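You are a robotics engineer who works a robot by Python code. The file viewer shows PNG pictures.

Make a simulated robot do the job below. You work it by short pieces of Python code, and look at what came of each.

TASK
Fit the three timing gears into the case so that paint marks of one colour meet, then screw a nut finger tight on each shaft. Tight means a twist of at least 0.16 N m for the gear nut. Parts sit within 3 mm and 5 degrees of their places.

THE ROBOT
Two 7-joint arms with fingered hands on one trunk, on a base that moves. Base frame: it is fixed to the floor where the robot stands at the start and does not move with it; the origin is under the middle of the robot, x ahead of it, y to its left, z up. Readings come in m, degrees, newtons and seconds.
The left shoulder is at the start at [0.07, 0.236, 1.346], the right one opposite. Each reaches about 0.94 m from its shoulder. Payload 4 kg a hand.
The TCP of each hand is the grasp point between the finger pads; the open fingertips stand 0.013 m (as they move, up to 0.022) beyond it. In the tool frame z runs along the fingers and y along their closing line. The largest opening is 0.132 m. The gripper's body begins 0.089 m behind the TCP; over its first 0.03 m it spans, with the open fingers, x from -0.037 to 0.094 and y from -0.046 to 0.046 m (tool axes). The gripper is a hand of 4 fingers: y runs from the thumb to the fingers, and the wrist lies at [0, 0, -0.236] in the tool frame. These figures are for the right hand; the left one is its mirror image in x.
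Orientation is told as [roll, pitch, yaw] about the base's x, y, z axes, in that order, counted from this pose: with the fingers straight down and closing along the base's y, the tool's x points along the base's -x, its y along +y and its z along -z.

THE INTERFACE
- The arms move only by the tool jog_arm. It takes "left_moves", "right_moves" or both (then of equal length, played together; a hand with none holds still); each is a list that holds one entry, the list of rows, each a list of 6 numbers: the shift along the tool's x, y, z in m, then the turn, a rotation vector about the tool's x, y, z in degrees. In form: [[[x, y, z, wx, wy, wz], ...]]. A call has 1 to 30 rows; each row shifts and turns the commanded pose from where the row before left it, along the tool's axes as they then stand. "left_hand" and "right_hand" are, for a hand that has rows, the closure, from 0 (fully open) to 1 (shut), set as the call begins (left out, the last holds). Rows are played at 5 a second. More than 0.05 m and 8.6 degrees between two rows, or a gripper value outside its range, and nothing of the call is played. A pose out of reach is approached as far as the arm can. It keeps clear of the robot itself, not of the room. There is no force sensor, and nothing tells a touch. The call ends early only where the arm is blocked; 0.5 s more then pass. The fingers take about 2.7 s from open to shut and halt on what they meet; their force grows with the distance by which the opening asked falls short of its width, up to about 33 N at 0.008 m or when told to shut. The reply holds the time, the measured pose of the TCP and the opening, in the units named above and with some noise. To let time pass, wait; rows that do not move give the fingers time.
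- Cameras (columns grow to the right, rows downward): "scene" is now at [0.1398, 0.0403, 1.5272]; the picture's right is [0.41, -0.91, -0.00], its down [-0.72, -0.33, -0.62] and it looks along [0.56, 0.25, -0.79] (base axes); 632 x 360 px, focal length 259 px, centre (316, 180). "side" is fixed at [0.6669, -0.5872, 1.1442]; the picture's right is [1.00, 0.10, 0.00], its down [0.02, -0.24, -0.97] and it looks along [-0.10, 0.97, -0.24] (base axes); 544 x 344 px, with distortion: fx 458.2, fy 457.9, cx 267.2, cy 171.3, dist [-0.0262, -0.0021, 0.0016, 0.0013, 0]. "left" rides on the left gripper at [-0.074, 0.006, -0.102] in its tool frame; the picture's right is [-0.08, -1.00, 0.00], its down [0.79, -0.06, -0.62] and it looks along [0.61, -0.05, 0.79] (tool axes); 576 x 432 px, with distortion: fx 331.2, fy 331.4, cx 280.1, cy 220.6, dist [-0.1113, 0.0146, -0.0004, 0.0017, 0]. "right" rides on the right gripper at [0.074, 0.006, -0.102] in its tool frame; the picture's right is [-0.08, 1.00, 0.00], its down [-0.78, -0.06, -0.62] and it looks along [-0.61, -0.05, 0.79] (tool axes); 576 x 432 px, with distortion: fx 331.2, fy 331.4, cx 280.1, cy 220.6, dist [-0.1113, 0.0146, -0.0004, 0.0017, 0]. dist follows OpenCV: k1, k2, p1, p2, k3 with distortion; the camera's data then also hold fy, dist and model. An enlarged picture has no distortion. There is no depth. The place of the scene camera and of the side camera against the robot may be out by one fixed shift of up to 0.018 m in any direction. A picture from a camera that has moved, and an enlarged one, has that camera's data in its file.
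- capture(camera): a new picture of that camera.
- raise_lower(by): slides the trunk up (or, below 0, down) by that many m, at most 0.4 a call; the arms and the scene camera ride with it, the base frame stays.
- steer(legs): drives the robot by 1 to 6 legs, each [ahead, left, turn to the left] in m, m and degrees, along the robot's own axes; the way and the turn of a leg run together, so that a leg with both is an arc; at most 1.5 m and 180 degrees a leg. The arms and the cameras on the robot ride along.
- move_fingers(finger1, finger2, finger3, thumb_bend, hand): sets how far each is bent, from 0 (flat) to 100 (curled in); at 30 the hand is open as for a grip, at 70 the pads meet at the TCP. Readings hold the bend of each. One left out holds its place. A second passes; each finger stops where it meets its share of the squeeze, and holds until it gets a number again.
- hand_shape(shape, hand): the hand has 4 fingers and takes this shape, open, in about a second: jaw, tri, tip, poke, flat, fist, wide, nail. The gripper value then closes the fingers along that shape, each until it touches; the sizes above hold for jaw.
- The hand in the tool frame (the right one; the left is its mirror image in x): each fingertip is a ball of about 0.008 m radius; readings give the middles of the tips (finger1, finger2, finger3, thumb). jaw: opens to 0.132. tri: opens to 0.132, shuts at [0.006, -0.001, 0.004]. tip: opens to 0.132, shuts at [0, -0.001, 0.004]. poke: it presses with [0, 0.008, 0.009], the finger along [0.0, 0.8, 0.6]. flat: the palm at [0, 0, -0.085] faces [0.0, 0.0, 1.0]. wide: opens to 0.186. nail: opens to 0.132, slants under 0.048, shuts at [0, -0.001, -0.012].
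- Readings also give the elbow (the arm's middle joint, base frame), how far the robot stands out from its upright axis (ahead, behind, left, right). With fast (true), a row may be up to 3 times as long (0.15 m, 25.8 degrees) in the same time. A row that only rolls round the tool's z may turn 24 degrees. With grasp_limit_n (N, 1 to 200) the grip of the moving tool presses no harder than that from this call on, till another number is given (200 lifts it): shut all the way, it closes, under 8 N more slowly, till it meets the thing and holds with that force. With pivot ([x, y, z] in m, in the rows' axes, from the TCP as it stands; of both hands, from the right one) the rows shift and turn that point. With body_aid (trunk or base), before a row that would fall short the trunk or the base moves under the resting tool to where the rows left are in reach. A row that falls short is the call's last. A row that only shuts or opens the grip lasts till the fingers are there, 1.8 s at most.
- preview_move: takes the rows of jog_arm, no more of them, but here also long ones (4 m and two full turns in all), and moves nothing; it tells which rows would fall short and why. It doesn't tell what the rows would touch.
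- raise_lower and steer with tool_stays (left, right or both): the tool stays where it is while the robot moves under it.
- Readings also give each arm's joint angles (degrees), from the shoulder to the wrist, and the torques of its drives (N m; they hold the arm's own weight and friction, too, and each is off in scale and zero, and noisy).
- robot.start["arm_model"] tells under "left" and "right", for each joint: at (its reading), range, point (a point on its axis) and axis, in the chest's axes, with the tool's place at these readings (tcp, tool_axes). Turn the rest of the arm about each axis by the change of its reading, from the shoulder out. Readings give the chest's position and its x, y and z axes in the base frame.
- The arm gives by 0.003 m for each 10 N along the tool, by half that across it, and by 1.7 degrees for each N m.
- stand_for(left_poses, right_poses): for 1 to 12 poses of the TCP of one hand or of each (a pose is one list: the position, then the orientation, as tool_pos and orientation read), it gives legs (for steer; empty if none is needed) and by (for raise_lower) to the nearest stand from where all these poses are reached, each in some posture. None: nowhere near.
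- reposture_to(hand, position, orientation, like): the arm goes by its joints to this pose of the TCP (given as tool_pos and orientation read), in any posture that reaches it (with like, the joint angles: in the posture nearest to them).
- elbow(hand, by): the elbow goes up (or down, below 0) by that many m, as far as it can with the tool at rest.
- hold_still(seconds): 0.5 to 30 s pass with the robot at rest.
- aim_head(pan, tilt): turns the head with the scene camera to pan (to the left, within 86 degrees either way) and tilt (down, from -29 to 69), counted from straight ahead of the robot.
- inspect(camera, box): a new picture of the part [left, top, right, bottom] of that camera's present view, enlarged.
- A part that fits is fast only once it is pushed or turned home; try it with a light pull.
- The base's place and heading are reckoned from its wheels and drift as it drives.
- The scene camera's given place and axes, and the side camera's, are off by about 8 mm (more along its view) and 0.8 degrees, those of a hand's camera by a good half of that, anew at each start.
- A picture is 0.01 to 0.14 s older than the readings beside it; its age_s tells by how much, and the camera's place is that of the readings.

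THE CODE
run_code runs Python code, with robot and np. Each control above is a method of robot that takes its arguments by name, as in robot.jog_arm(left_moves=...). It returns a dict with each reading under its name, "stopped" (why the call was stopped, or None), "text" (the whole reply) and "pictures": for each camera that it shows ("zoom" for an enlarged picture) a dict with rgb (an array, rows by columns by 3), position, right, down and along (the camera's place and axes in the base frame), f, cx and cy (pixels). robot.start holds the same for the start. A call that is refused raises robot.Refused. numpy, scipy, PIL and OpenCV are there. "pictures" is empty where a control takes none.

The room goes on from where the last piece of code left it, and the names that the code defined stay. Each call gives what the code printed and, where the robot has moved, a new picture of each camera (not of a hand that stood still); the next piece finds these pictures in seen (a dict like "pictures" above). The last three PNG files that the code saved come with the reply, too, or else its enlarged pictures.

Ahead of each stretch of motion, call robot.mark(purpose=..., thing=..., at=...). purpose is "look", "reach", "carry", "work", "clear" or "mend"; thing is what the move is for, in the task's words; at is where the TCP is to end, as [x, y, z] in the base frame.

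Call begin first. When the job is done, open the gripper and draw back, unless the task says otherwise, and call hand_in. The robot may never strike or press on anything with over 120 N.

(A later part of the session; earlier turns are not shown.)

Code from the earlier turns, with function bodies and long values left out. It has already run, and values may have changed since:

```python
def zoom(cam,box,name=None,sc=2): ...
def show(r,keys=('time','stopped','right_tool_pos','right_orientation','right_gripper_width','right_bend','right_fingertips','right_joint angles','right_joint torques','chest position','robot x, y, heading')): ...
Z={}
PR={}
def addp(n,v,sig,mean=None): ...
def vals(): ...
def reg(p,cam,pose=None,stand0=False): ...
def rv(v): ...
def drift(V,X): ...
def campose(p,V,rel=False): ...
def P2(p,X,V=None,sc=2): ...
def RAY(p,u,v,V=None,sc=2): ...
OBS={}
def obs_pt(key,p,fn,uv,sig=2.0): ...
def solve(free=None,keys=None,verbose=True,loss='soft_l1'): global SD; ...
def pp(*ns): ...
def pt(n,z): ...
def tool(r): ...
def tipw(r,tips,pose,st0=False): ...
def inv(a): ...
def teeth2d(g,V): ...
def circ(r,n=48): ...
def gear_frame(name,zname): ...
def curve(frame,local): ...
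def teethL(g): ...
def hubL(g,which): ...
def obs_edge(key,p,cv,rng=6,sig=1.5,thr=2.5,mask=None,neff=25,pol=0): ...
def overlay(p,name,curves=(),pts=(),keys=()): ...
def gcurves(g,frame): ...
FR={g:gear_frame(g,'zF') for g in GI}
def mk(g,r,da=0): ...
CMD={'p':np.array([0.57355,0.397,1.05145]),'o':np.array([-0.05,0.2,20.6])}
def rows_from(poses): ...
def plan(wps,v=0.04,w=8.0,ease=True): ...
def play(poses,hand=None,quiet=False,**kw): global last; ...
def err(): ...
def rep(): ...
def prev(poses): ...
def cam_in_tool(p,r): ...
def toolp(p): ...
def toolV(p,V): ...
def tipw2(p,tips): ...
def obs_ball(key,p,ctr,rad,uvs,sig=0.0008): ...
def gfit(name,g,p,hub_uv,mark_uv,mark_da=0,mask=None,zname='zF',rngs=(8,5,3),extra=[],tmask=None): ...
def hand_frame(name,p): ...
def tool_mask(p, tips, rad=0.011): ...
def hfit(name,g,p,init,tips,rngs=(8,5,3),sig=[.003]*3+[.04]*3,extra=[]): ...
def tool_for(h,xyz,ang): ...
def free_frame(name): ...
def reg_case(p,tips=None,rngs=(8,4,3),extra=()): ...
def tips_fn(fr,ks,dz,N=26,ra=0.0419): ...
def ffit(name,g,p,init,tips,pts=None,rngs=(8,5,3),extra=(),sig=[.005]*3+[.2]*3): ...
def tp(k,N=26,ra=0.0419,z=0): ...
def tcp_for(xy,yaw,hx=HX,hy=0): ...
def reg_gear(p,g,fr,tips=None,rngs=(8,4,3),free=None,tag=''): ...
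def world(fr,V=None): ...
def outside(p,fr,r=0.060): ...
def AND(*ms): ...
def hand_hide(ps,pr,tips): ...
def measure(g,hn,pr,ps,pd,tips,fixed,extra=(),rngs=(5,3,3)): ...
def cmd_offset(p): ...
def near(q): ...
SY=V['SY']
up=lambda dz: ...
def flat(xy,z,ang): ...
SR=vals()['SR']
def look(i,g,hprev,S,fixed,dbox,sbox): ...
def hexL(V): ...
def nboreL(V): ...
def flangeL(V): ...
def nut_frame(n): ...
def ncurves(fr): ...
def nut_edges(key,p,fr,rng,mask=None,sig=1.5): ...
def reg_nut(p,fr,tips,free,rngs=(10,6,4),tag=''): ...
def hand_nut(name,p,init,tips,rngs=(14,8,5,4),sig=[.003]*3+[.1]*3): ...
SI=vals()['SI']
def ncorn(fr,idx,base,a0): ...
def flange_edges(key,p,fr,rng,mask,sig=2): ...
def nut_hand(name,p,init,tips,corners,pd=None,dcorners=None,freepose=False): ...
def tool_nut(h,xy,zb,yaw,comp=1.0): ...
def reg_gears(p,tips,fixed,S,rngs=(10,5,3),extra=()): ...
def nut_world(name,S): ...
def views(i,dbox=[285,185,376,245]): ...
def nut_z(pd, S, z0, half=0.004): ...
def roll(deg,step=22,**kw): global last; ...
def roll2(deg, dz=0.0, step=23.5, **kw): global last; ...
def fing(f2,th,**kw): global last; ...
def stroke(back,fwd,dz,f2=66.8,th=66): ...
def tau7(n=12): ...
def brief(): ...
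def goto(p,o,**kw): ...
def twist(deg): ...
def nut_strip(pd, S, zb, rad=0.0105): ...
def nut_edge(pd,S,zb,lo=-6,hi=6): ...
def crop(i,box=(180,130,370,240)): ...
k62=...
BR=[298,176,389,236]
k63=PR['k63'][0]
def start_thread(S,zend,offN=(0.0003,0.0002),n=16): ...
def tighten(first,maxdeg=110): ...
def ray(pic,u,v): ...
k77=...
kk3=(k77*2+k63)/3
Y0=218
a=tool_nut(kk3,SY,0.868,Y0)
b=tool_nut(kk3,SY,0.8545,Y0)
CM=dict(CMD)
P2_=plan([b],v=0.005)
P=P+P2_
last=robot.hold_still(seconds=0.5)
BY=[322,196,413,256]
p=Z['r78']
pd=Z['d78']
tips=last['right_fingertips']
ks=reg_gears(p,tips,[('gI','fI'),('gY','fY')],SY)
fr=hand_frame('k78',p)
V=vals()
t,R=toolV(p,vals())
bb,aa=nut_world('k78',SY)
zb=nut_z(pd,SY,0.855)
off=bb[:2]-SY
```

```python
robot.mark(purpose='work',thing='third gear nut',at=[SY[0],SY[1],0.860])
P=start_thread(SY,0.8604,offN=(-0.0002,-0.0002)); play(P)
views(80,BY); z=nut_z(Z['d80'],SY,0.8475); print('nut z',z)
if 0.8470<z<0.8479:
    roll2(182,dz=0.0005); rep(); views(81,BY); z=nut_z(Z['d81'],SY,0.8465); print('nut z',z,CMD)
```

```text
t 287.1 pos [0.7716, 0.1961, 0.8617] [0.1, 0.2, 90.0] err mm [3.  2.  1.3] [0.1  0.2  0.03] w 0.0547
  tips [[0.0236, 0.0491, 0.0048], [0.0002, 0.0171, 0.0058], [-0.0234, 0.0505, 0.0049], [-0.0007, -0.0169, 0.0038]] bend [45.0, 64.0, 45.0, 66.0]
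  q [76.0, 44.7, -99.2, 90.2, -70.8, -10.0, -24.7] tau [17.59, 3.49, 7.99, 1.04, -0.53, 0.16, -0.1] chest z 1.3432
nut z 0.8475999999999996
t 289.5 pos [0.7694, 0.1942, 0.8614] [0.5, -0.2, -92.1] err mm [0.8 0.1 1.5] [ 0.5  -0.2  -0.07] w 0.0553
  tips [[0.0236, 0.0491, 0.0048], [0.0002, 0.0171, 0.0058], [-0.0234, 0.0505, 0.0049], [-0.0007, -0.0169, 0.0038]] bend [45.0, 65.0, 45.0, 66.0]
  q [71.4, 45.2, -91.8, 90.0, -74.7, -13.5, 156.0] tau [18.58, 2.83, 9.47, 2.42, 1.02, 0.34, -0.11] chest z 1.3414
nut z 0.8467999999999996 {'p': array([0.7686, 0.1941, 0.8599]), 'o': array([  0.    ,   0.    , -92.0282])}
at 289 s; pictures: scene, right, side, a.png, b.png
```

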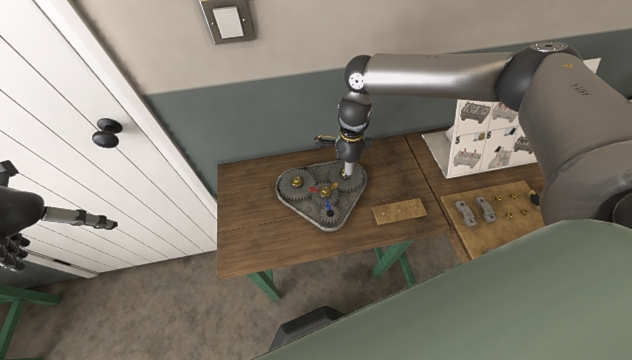

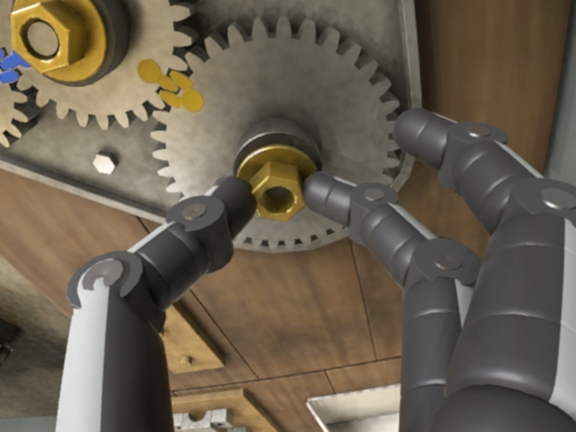

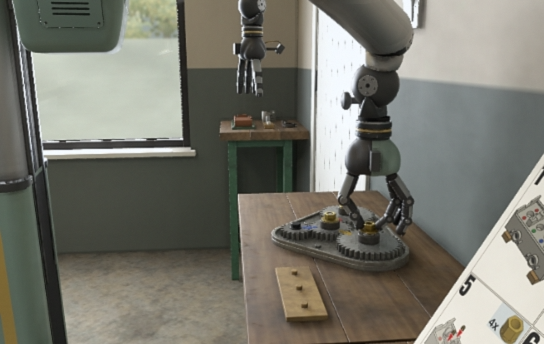

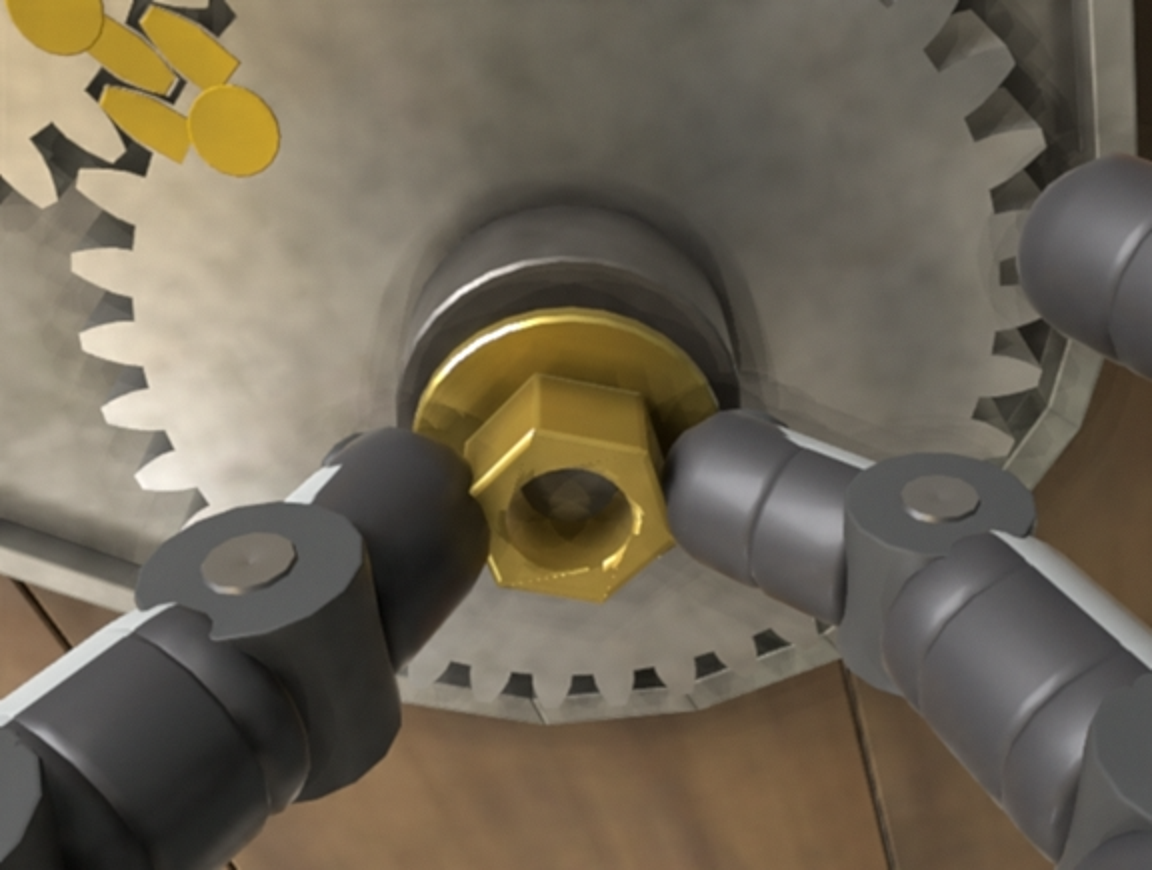

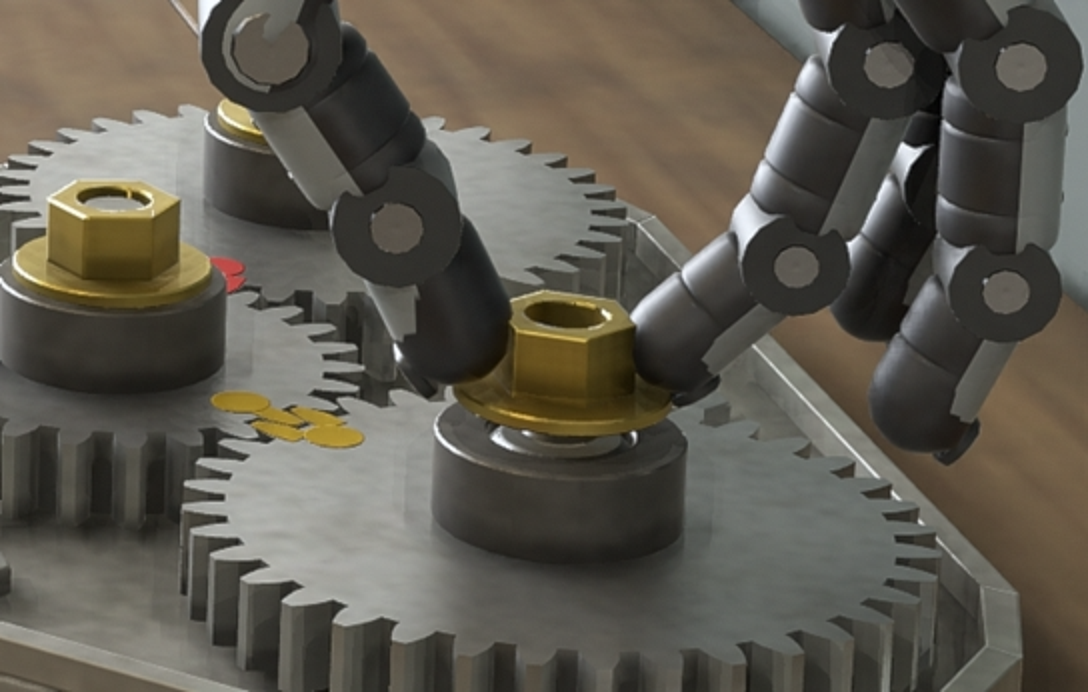

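```python
zs=[z]
for i,dz in zip((82,83,84),(0.0016,0.0015,0.0015)):
    stroke(312,312,dz); views(i,BY); z=nut_z(Z[f'd{i}'],SY,zs[-1]-0.00146,0.003); zs.append(z); print('nut z',z,CMD,np.round(nut_edge(Z[f'd{i}'],SY,z,-6,6),2))
    if not(0.0009<zs[-2]-z<0.002) or last['stopped']: break
```

```text
t 299.2 pos [0.7692, 0.1943, 0.8606] [0.2, 0.1, -92.1] err mm [0.6 0.2 2.3] [ 0.2   0.1  -0.07] w 0.0559
  tips [[0.0236, 0.0491, 0.0048], [0.0005, 0.0174, 0.0064], [-0.0234, 0.0505, 0.0049], [0.0003, -0.0184, 0.0043]] bend [45.0, 64.0, 45.0, 66.0]
  q [68.8, 45.2, -88.6, 89.1, -75.6, -14.8, 154.6] tau [18.19, 3.88, 8.58, 2.08, -0.14, 0.2, -0.1] chest z 1.3449
nut z 0.8452899999999992 {'p': array([0.7686, 0.1941, 0.8583]), 'o': array([  0.    ,   0.    , -92.0282])} [  2.92 -82.15]
t 308.2 pos [0.7683, 0.194, 0.8589] [0.2, 0.2, -92.0] err mm [-0.3 -0.1  2.1] [0.2  0.2  0.03] w 0.0548
  tips [[0.0236, 0.0491, 0.0048], [-0.0004, 0.0165, 0.0056], [-0.0234, 0.0505, 0.0049], [0.0001, -0.0167, 0.0039]] bend [45.0, 64.0, 45.0, 66.0]
  q [68.6, 45.1, -89.3, 88.5, -74.4, -14.6, 153.9] tau [19.08, 4.95, 9.08, 1.22, 0.09, -0.45, -0.11] chest z 1.3489
nut z 0.8436799999999989 {'p': array([0.7686, 0.1941, 0.8568]), 'o': array([  0.    ,   0.    , -92.0282])} [  1.22 -91.2 ]
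t 317.4 pos [0.7699, 0.1945, 0.8568] [0.0, 0.0, -92.0] err mm [1.3 0.4 1.5] [0.   0.   0.03] w 0.0557
  tips [[0.0236, 0.0491, 0.0048], [0.0, 0.0164, 0.0067], [-0.0234, 0.0505, 0.0049], [0.0004, -0.0169, 0.0033]] bend [45.0, 65.0, 45.0, 64.0]
  q [69.6, 45.1, -91.0, 88.7, -73.6, -14.1, 154.3] tau [17.14, 4.71, 7.4, 2.56, -0.63, 0.59, -0.17] chest z 1.3484
nut z 0.8420199999999985 {'p': array([0.7686, 0.1941, 0.8553]), 'o': array([  0.    ,   0.    , -92.0282])} [  2.6  -83.88]
at 317 s; pictures: scene, right, side, a.png, b.png
```

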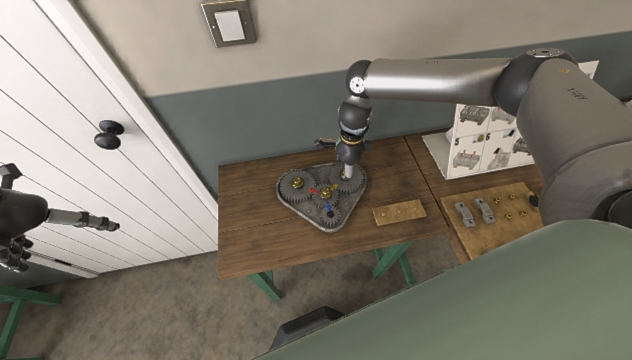

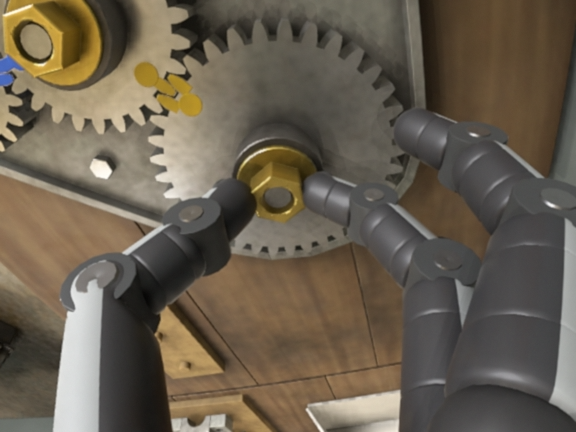

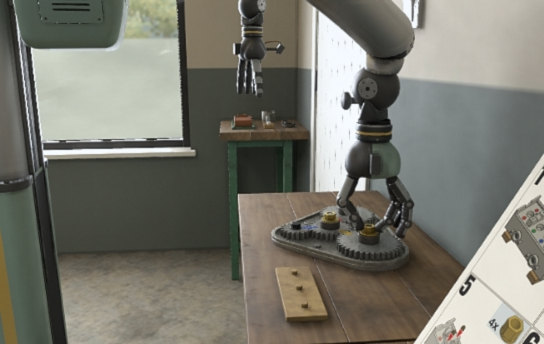

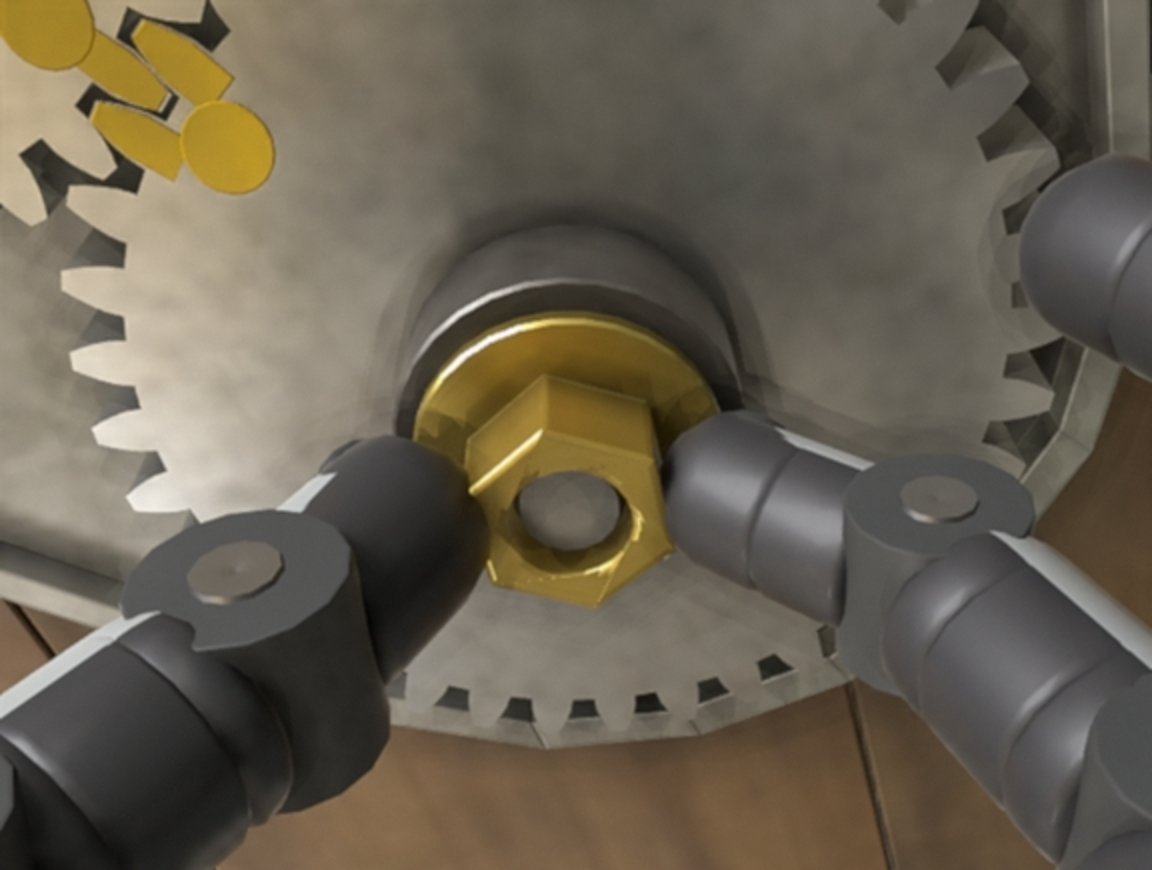

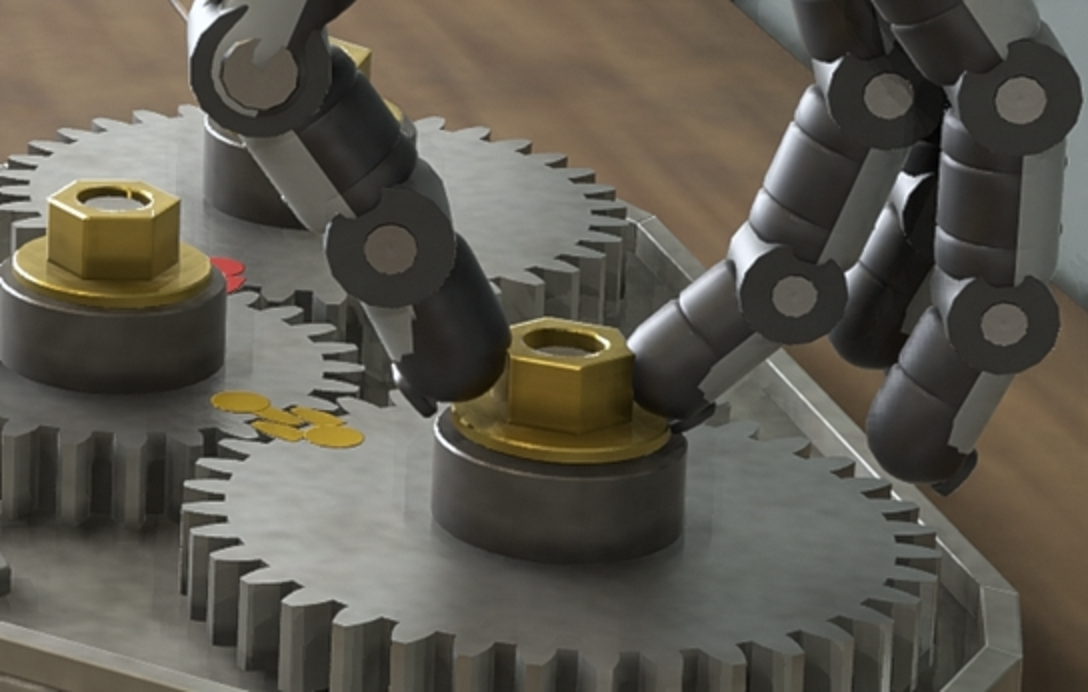

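```python
stroke(310,226,0.001); views(85,BY); print('nut z',nut_z(Z['d85'],SY,0.8413,0.002),CMD)
print(np.round(nut_edge(Z['d85'],SY,0.8413,-9,-2),2))
```

```text
t 325.8 pos [0.7702, 0.1929, 0.8572] [0.3, 0.0, -7.7] err mm [ 1.6 -1.2  2.9] [0.3  0.   0.33] w 0.0543
  tips [[0.0236, 0.0491, 0.0048], [-0.0005, 0.0183, 0.0056], [-0.0234, 0.0505, 0.0049], [-0.0001, -0.0164, 0.0032]] bend [45.0, 64.0, 45.0, 65.0]
  q [68.0, 45.3, -88.3, 88.6, -74.9, -15.0, 69.4] tau [16.63, 3.84, 8.04, 3.18, -0.14, 0.77, -0.08] chest z 1.3465
nut z 0.8396 {'p': array([0.7686, 0.1941, 0.8543]), 'o': array([ 0.    ,  0.    , -8.0282])}
[  -7.68 -142.02]
at 326 s; pictures: scene, right, side, a.png, b.png
```

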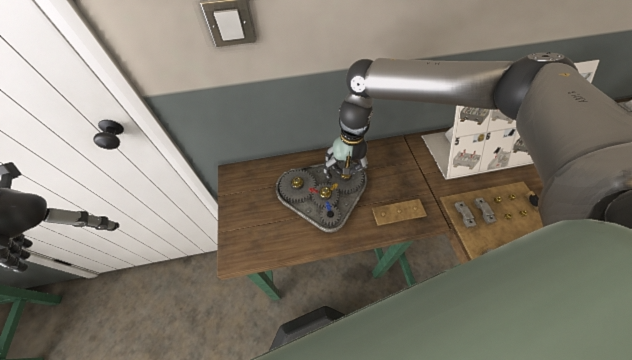

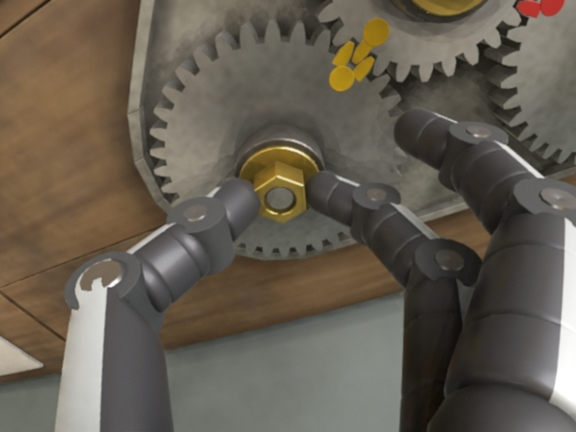

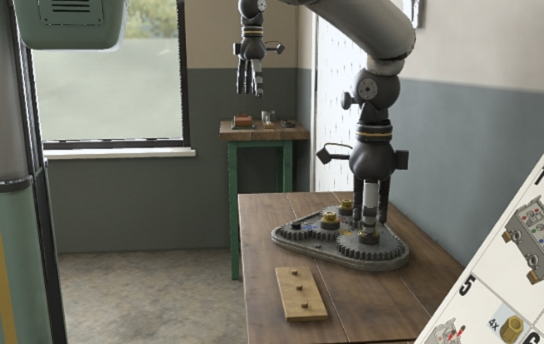

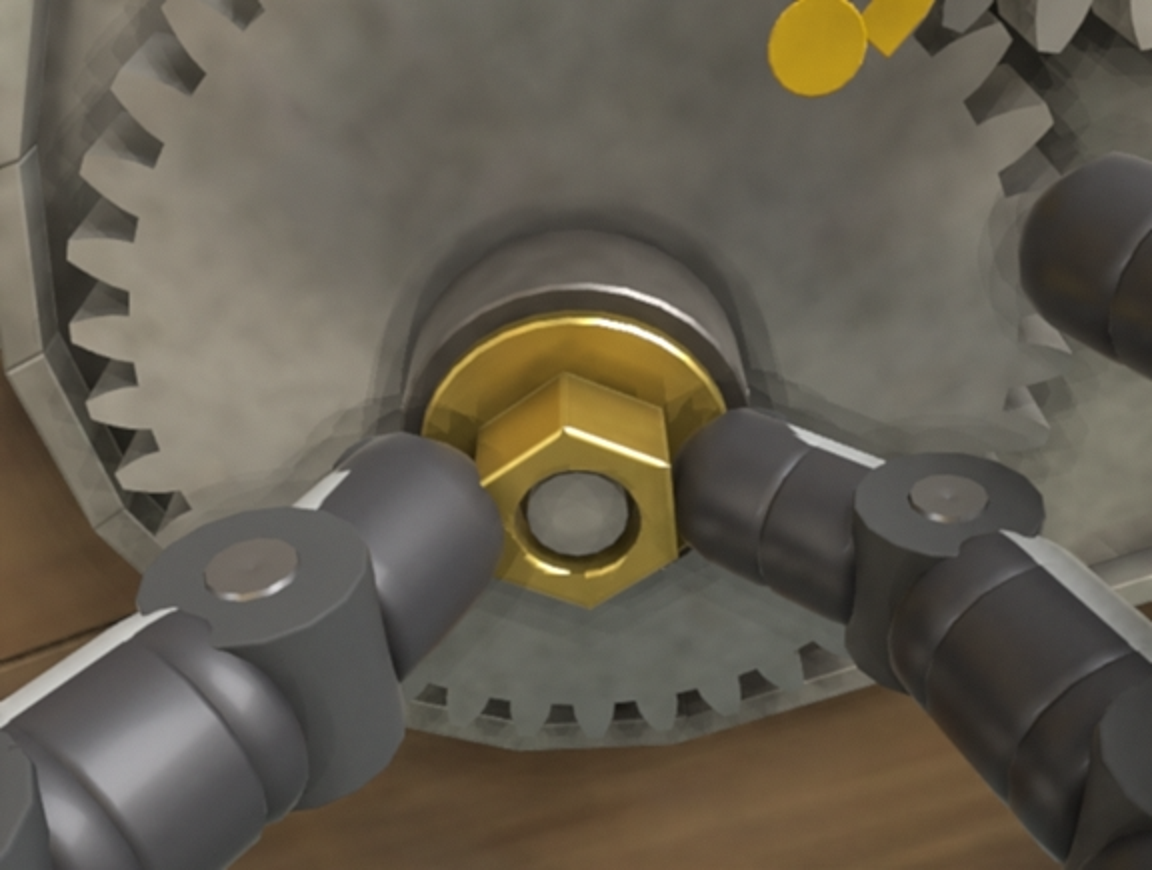

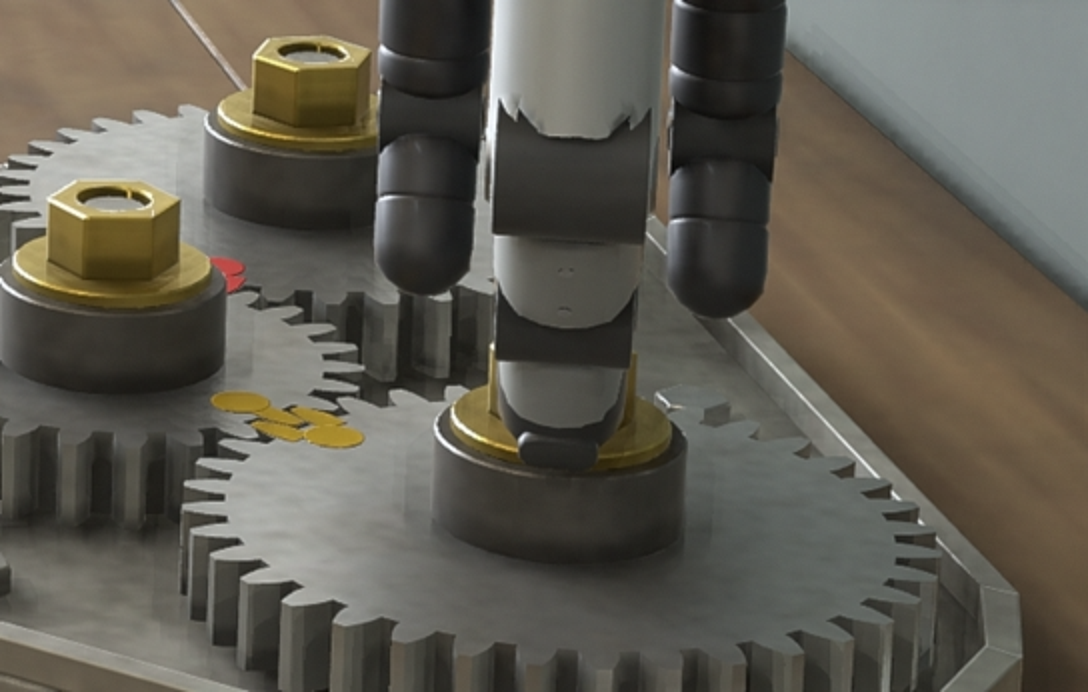

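```python
last=robot.hand_shape(shape='tip',hand='right'); rep()
views(86,BY); print('nut z',nut_z(Z['d86'],SY,0.8413,0.002))
ez=err()[0][2]/1000; zc=float(np.clip(0.8602-ez,0.857,0.8595)); print(zc)
P=[np.r_[0.7685,0.1943,(zc+CMD['p'][2])/2,1,0,-7.5],np.r_[0.7685,0.1944,zc,2,0,-7.]]
P=P+[P[-1]]*11
play(P,hand=0.95,grasp_limit_n=30); views(87,BY)
```

```text
t 326.7 pos [0.7672, 0.1937, 0.8562] [-0.3, 0.0, -7.9] err mm [-1.4 -0.4  1.9] [-0.3   0.    0.13] w 0.0218
  tips [[0.0228, 0.061, 0.0058], [-0.0001, 0.0206, 0.0068], [-0.0225, 0.0604, 0.0055], [0.0004, -0.0207, 0.0033]] bend [39.0, 62.0, 39.0, 63.0]
  q [68.8, 44.9, -89.7, 88.7, -74.7, -14.7, 70.2] tau [19.22, 3.9, 8.87, 1.79, -0.13, 0.21, -0.18] chest z 1.3463
nut z 0.8393
0.8583000000000002
t 331.1 pos [0.7698, 0.1984, 0.8637] [2.4, -0.1, -6.6] err mm [1.3 4.  5.4] [ 0.4 -0.1  0.4] w 0.0135
  tips [[0.0229, 0.0899, -0.0012], [-0.0003, 0.006, 0.0024], [-0.0234, 0.0894, -0.0013], [0.0002, -0.0129, 0.0002]] bend [14.0, 71.0, 15.0, 65.0]
  q [68.7, 46.6, -88.8, 90.2, -73.0, -13.9, 68.2] tau [14.54, 7.56, 5.6, 0.79, -1.61, -0.15, -0.18] chest z 1.3468
at 331 s; pictures: scene, right, side, a.png, b.png
```

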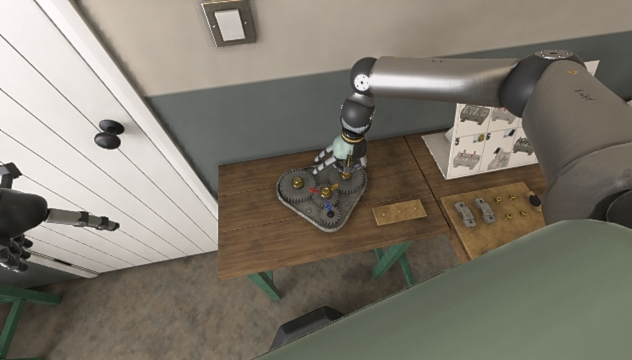

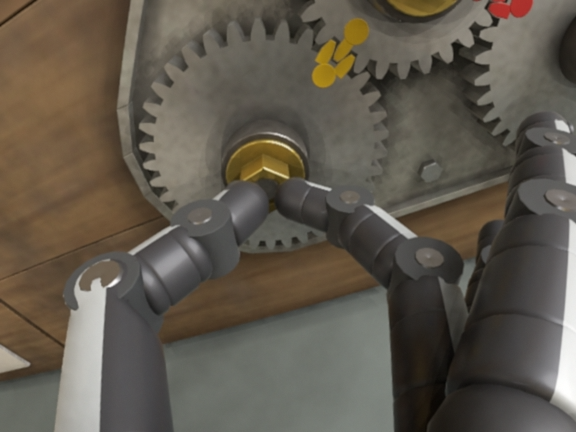

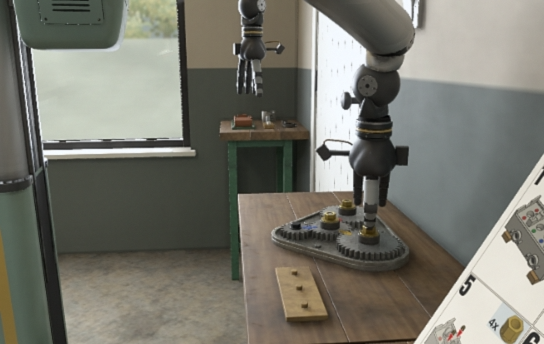

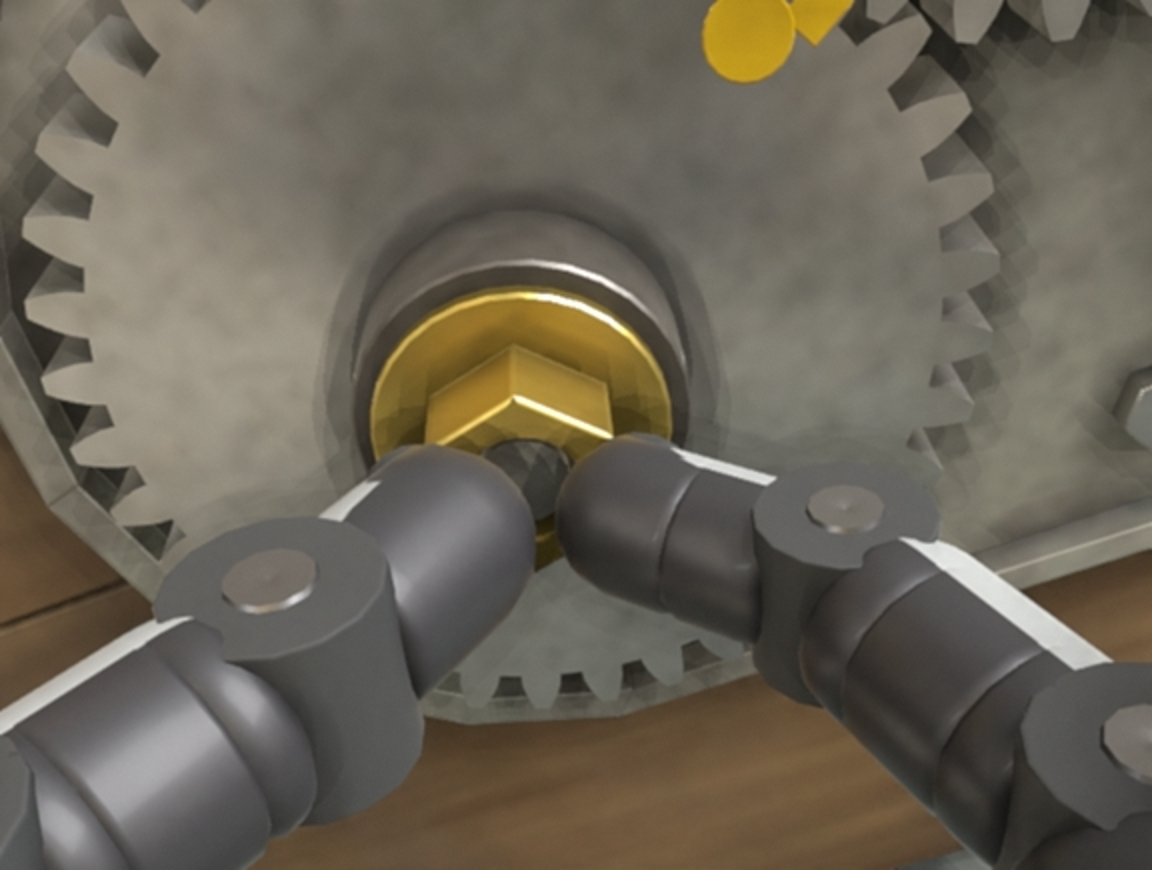

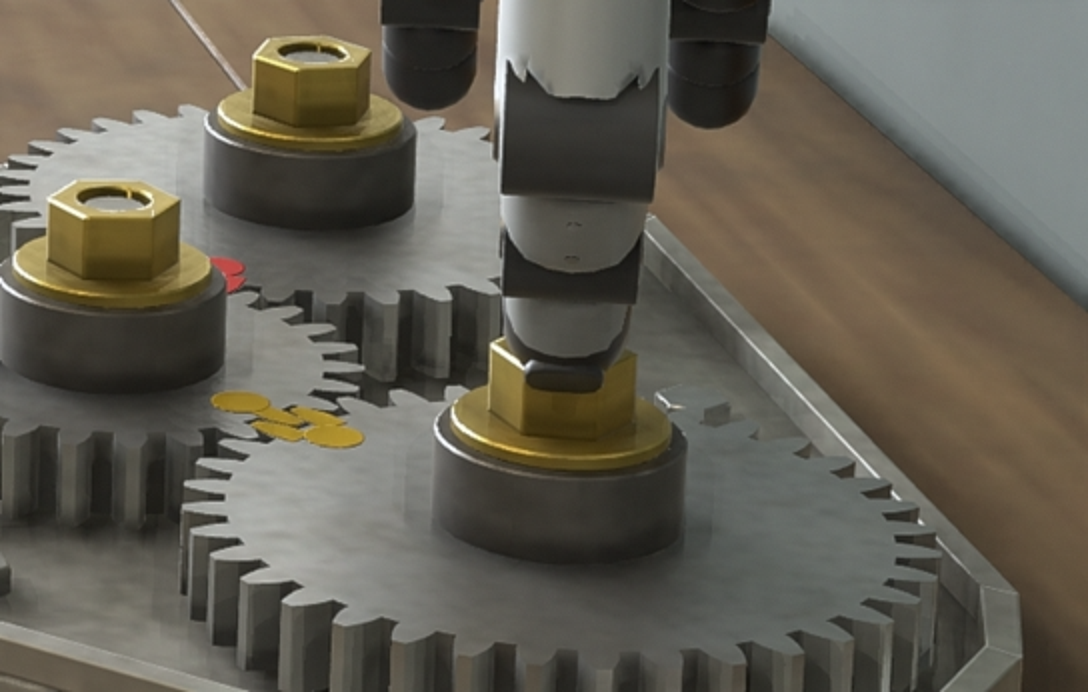

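```python
print('nut z',nut_z(Z['d87'],SY,0.8413,0.002))
tot=0; d=32; T=[]
while tot<92:
    d=min(d,92-tot); twist(d); tot+=d; brief(); t=last['right_joint torques'][6]+0.125; T.append(t); e,_=err(); w=last['right_gripper_width']; print('   twist %.2f w %.4f'%(t,w))
    if t>0.285 or last['stopped'] or e[2]>8.5 or not(0.010<w<0.0165) or (len(T)>2 and t<max(T)-0.1): break
    d=float(np.clip((0.31-t)/0.0125,4,20))
views(88,BY); print('nut z',nut_z(Z['d88'],SY,0.8411,0.002),np.round(nut_edge(Z['d88'],SY,0.8411,-6,6),2))
```

```text
nut z 0.8409999999999999
yaw -39 tau7 0.06 tau5,6 [-1.97, 1.22] err [3.1 3.  4.3] dyaw 0.6 f2 [-0.0002, 0.0067, 0.0032] th [0.0002, -0.0129, 0.0002] q7 99.7
   twist 0.18 w 0.0134
yaw -49 tau7 -0.07 tau5,6 [-1.84, 1.21] err [4.3 2.6 4.9] dyaw 0.4 f2 [-0.0002, 0.0067, 0.0032] th [0.0002, -0.0129, 0.0002] q7 109.8
   twist 0.05 w 0.0134
yaw -69 tau7 0.16 tau5,6 [-1.56, 1.71] err [4.4 2.5 3.9] dyaw 0.8 f2 [-0.0002, 0.0067, 0.0032] th [0.0002, -0.0129, 0.0002] q7 130.6
   twist 0.29 w 0.0132
nut z 0.8408999999999998 [  -5.8 -129.5]
at 334 s; pictures: scene, right, side, a.png, b.png
```

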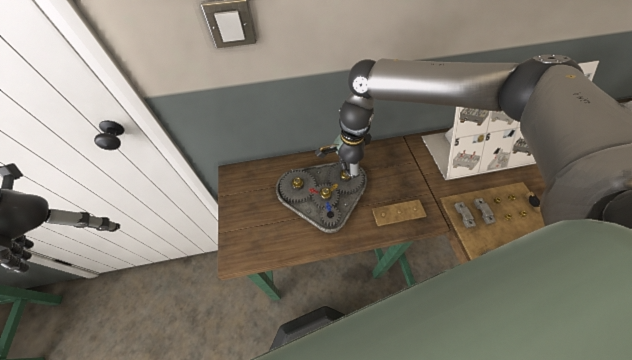

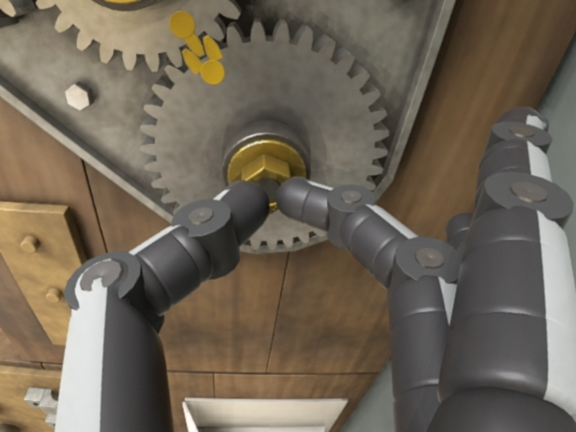

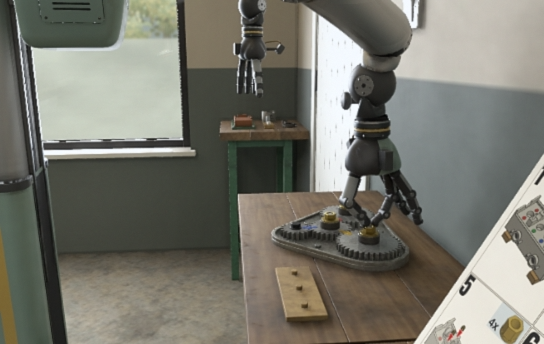

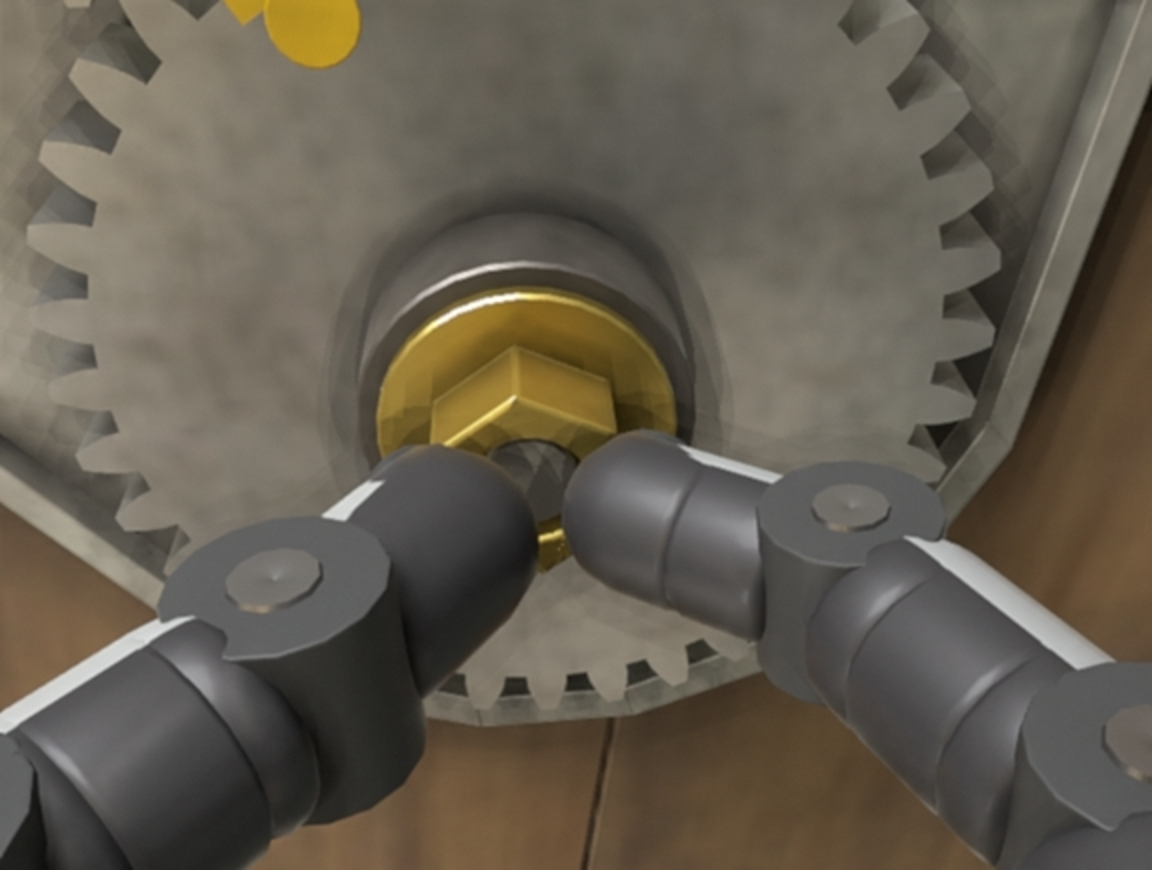

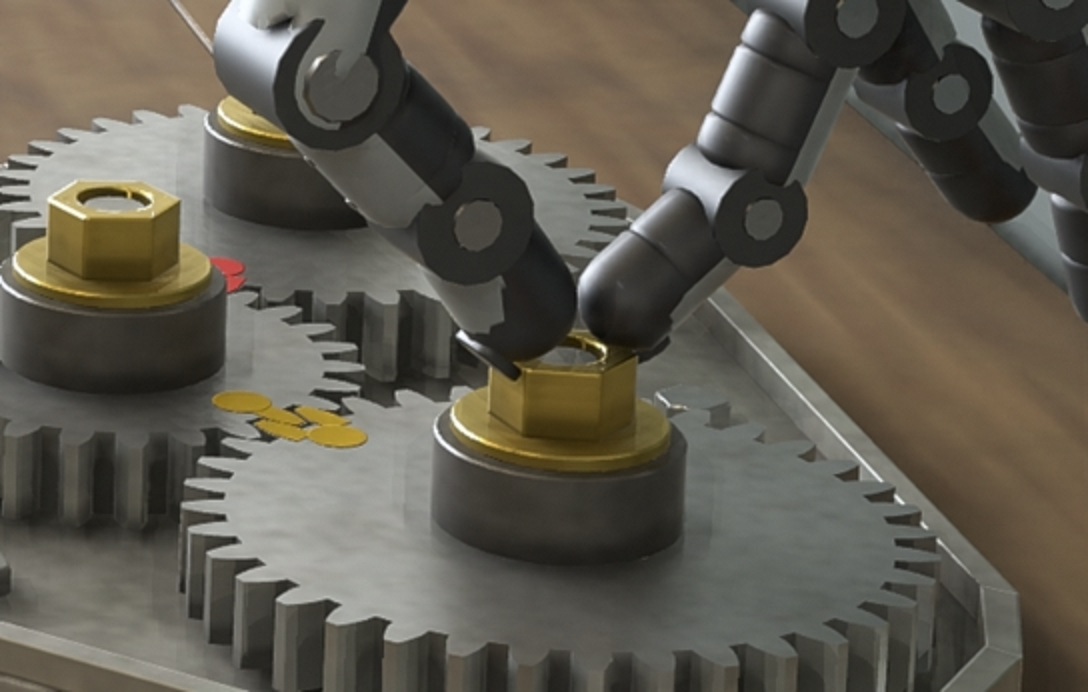

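```python
twist(5); brief(); print('twist %.2f'%(last['right_joint torques'][6]+0.125),last['right_gripper_width'])
last=robot.hold_still(seconds=0.5); brief(); print('twist %.2f'%(last['right_joint torques'][6]+0.125))
views(89,BY); print('nut z',nut_z(Z['d89'],SY,0.8411,0.002),np.round(nut_edge(Z['d89'],SY,0.8411,2,8),2),np.round(nut_edge(Z['d88'],SY,0.8411,2,8),2))
```

```text
yaw -74 tau7 0.22 tau5,6 [-1.35, 1.77] err [4.1 2.5 4.1] dyaw 1.0 f2 [-0.0002, 0.0067, 0.0032] th [0.0002, -0.0129, 0.0002] q7 135.5
twist 0.34 0.0131
yaw -74 tau7 0.18 tau5,6 [-1.39, 1.8] err [4.1 2.5 4.2] dyaw 1.0 f2 [-0.0004, 0.0066, 0.0038] th [0.0004, -0.013, 0.0013] q7 135.6
twist 0.30
nut z 0.8408999999999998 [  5.   -70.47] [  5.4 -68.1]
at 335 s; pictures: scene, right, side, a.png, b.png
```

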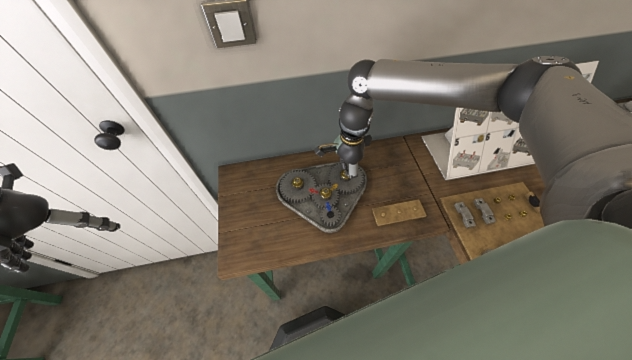

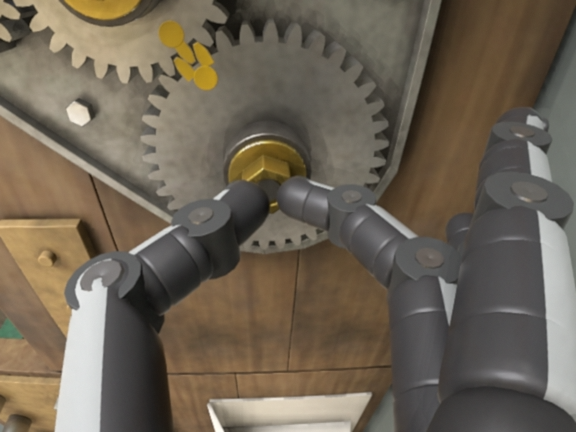

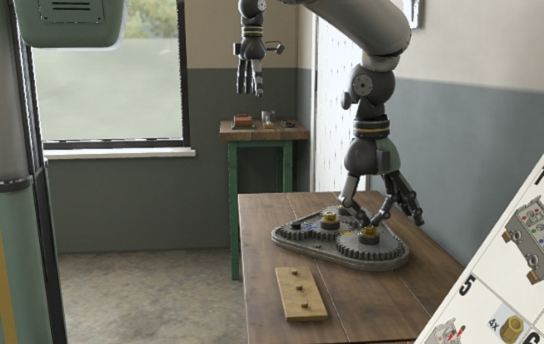

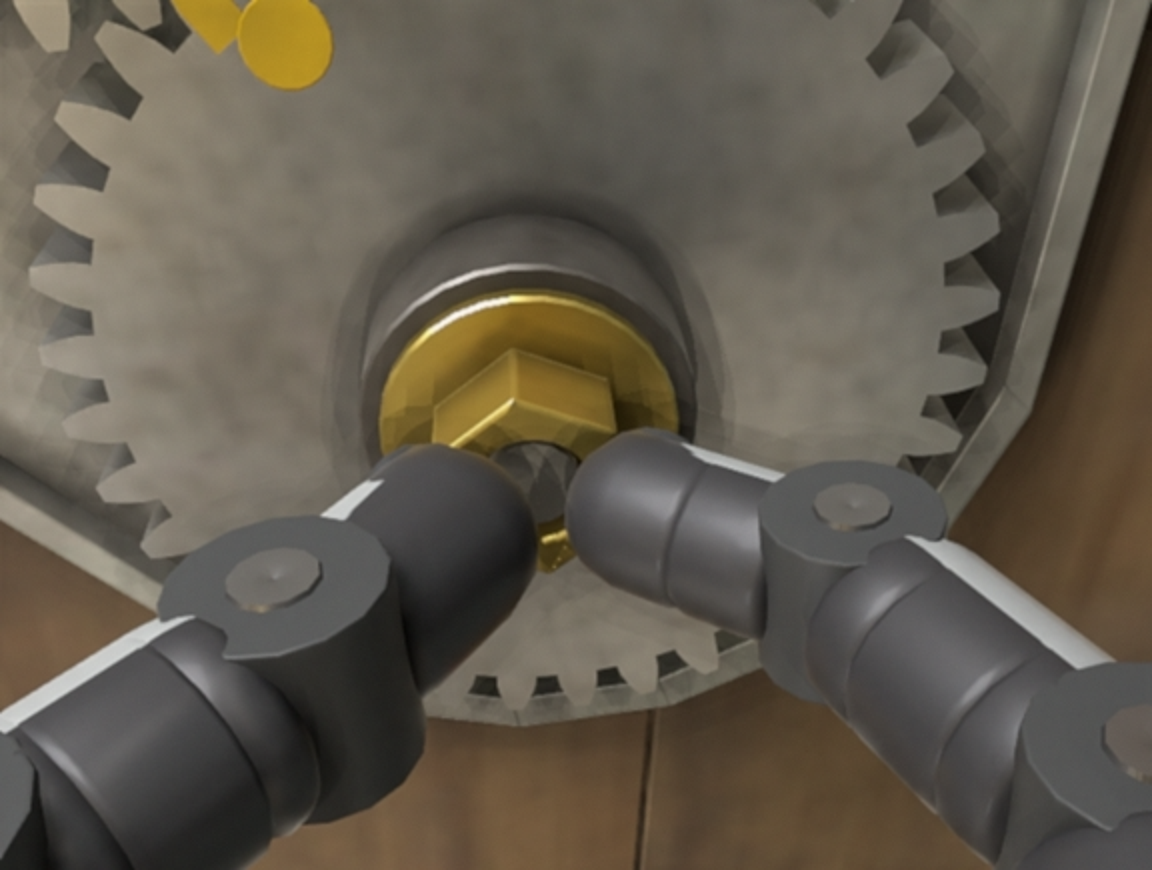

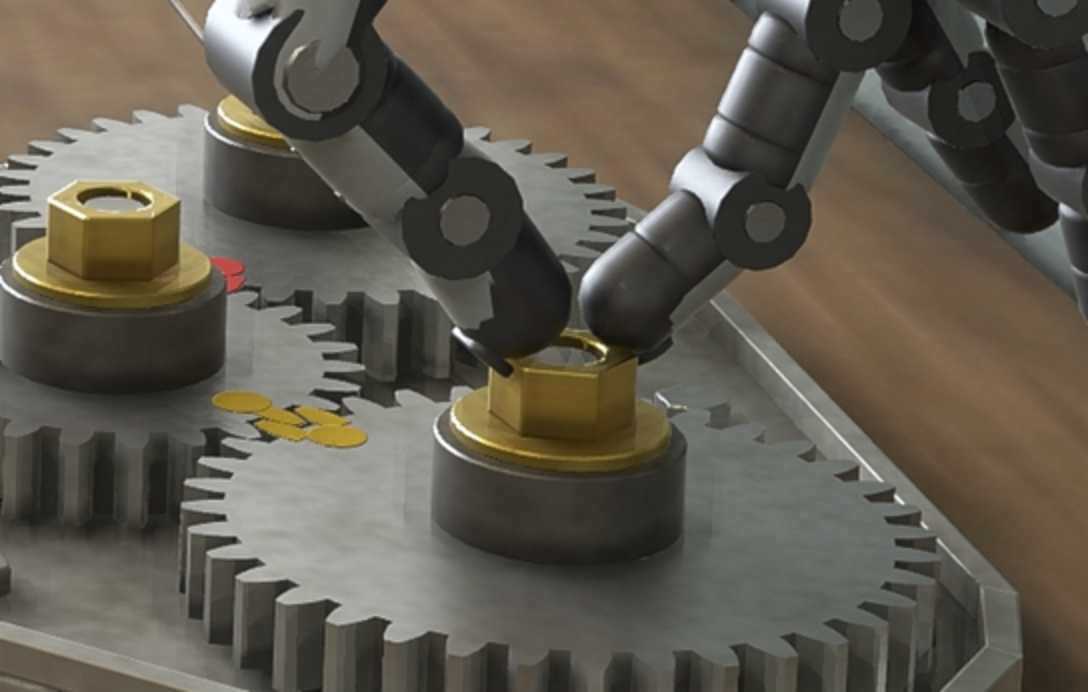

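```python
robot.mark(purpose='clear',thing='third gear nut',at=[0.665,0.05,1.02])
p0=CMD['p'].copy(); o0=CMD['o'].copy()
P=[np.r_[p0+[0,0,0.001],o0],np.r_[p0+[0,0,0.004],o0]]
CMD['p']=P[-1][:3].copy()
Q=plan([[0.765,0.190,0.905,1.0,0,-72],[0.715,0.12,0.985,0,0,-50],[0.665,0.05,1.02,0,0,-30]],v=0.03,w=8.0)
CMD['p']=p0
P=P+Q; prev(P); play(P,hand=0.0)
Z['f1']=reg(zoom('side',[285,185,376,245]),'side'); Z['f2']=reg(zoom('side',BR),'side'); Z['f3']=reg(zoom('side',BY),'side')
print('nut1',nut_z(Z['f1'],SI,0.841,0.002),np.round(nut_edge(Z['f1'],SI,0.841,-6.5,-3),2),np.round(nut_edge(Z['f1'],SI,0.841,3,8),2))
print('nut2',nut_z(Z['f2'],SR,0.841,0.002),np.round(nut_edge(Z['f2'],SR,0.841,-6,0),2))
print('nut3',nut_z(Z['f3'],SY,0.841,0.002),np.round(nut_edge(Z['f3'],SY,0.841,2,8),2))
zoom('scene',[268,152,378,238],'a.png'); zoom('side',[265,190,415,280],'b.png')
```

```text
12 rows: every row is in reach
right fingertips at the last pose, as now bent (base frame): [[0.688, 0.134, 1.019], [0.669, 0.055, 1.017], [0.725, 0.106, 1.017], [0.659, 0.038, 1.02]]
t 339.0 pos [0.6649, 0.05, 1.0226] [-0.1, -0.1, -29.7] err mm [-0.1 -0.   2.6] [-0.1 -0.1  0.3] w 0.1321
  tips [[0.0229, 0.1024, -0.0123], [0.0006, 0.0735, 0.0052], [-0.0228, 0.1028, -0.0115], [0.0003, -0.0762, 0.0038]] bend [1.0, 30.0, 0.0, 30.0]
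  q [110.0, 77.7, -115.0, 129.7, -83.2, -0.4, 101.5] tau [11.27, -2.11, 8.53, 0.67, -0.03, 0.19, -0.18] chest z 1.3484
nut1 0.8409999999999997 [  -4.88 -118.94] [  6.62 -55.41]
nut2 0.8411499999999997 [  -2.9 -110. ]
nut3 0.8410499999999997 [  5.06 -70.12]
at 339 s; pictures: scene, right, side, a.png, b.png
```

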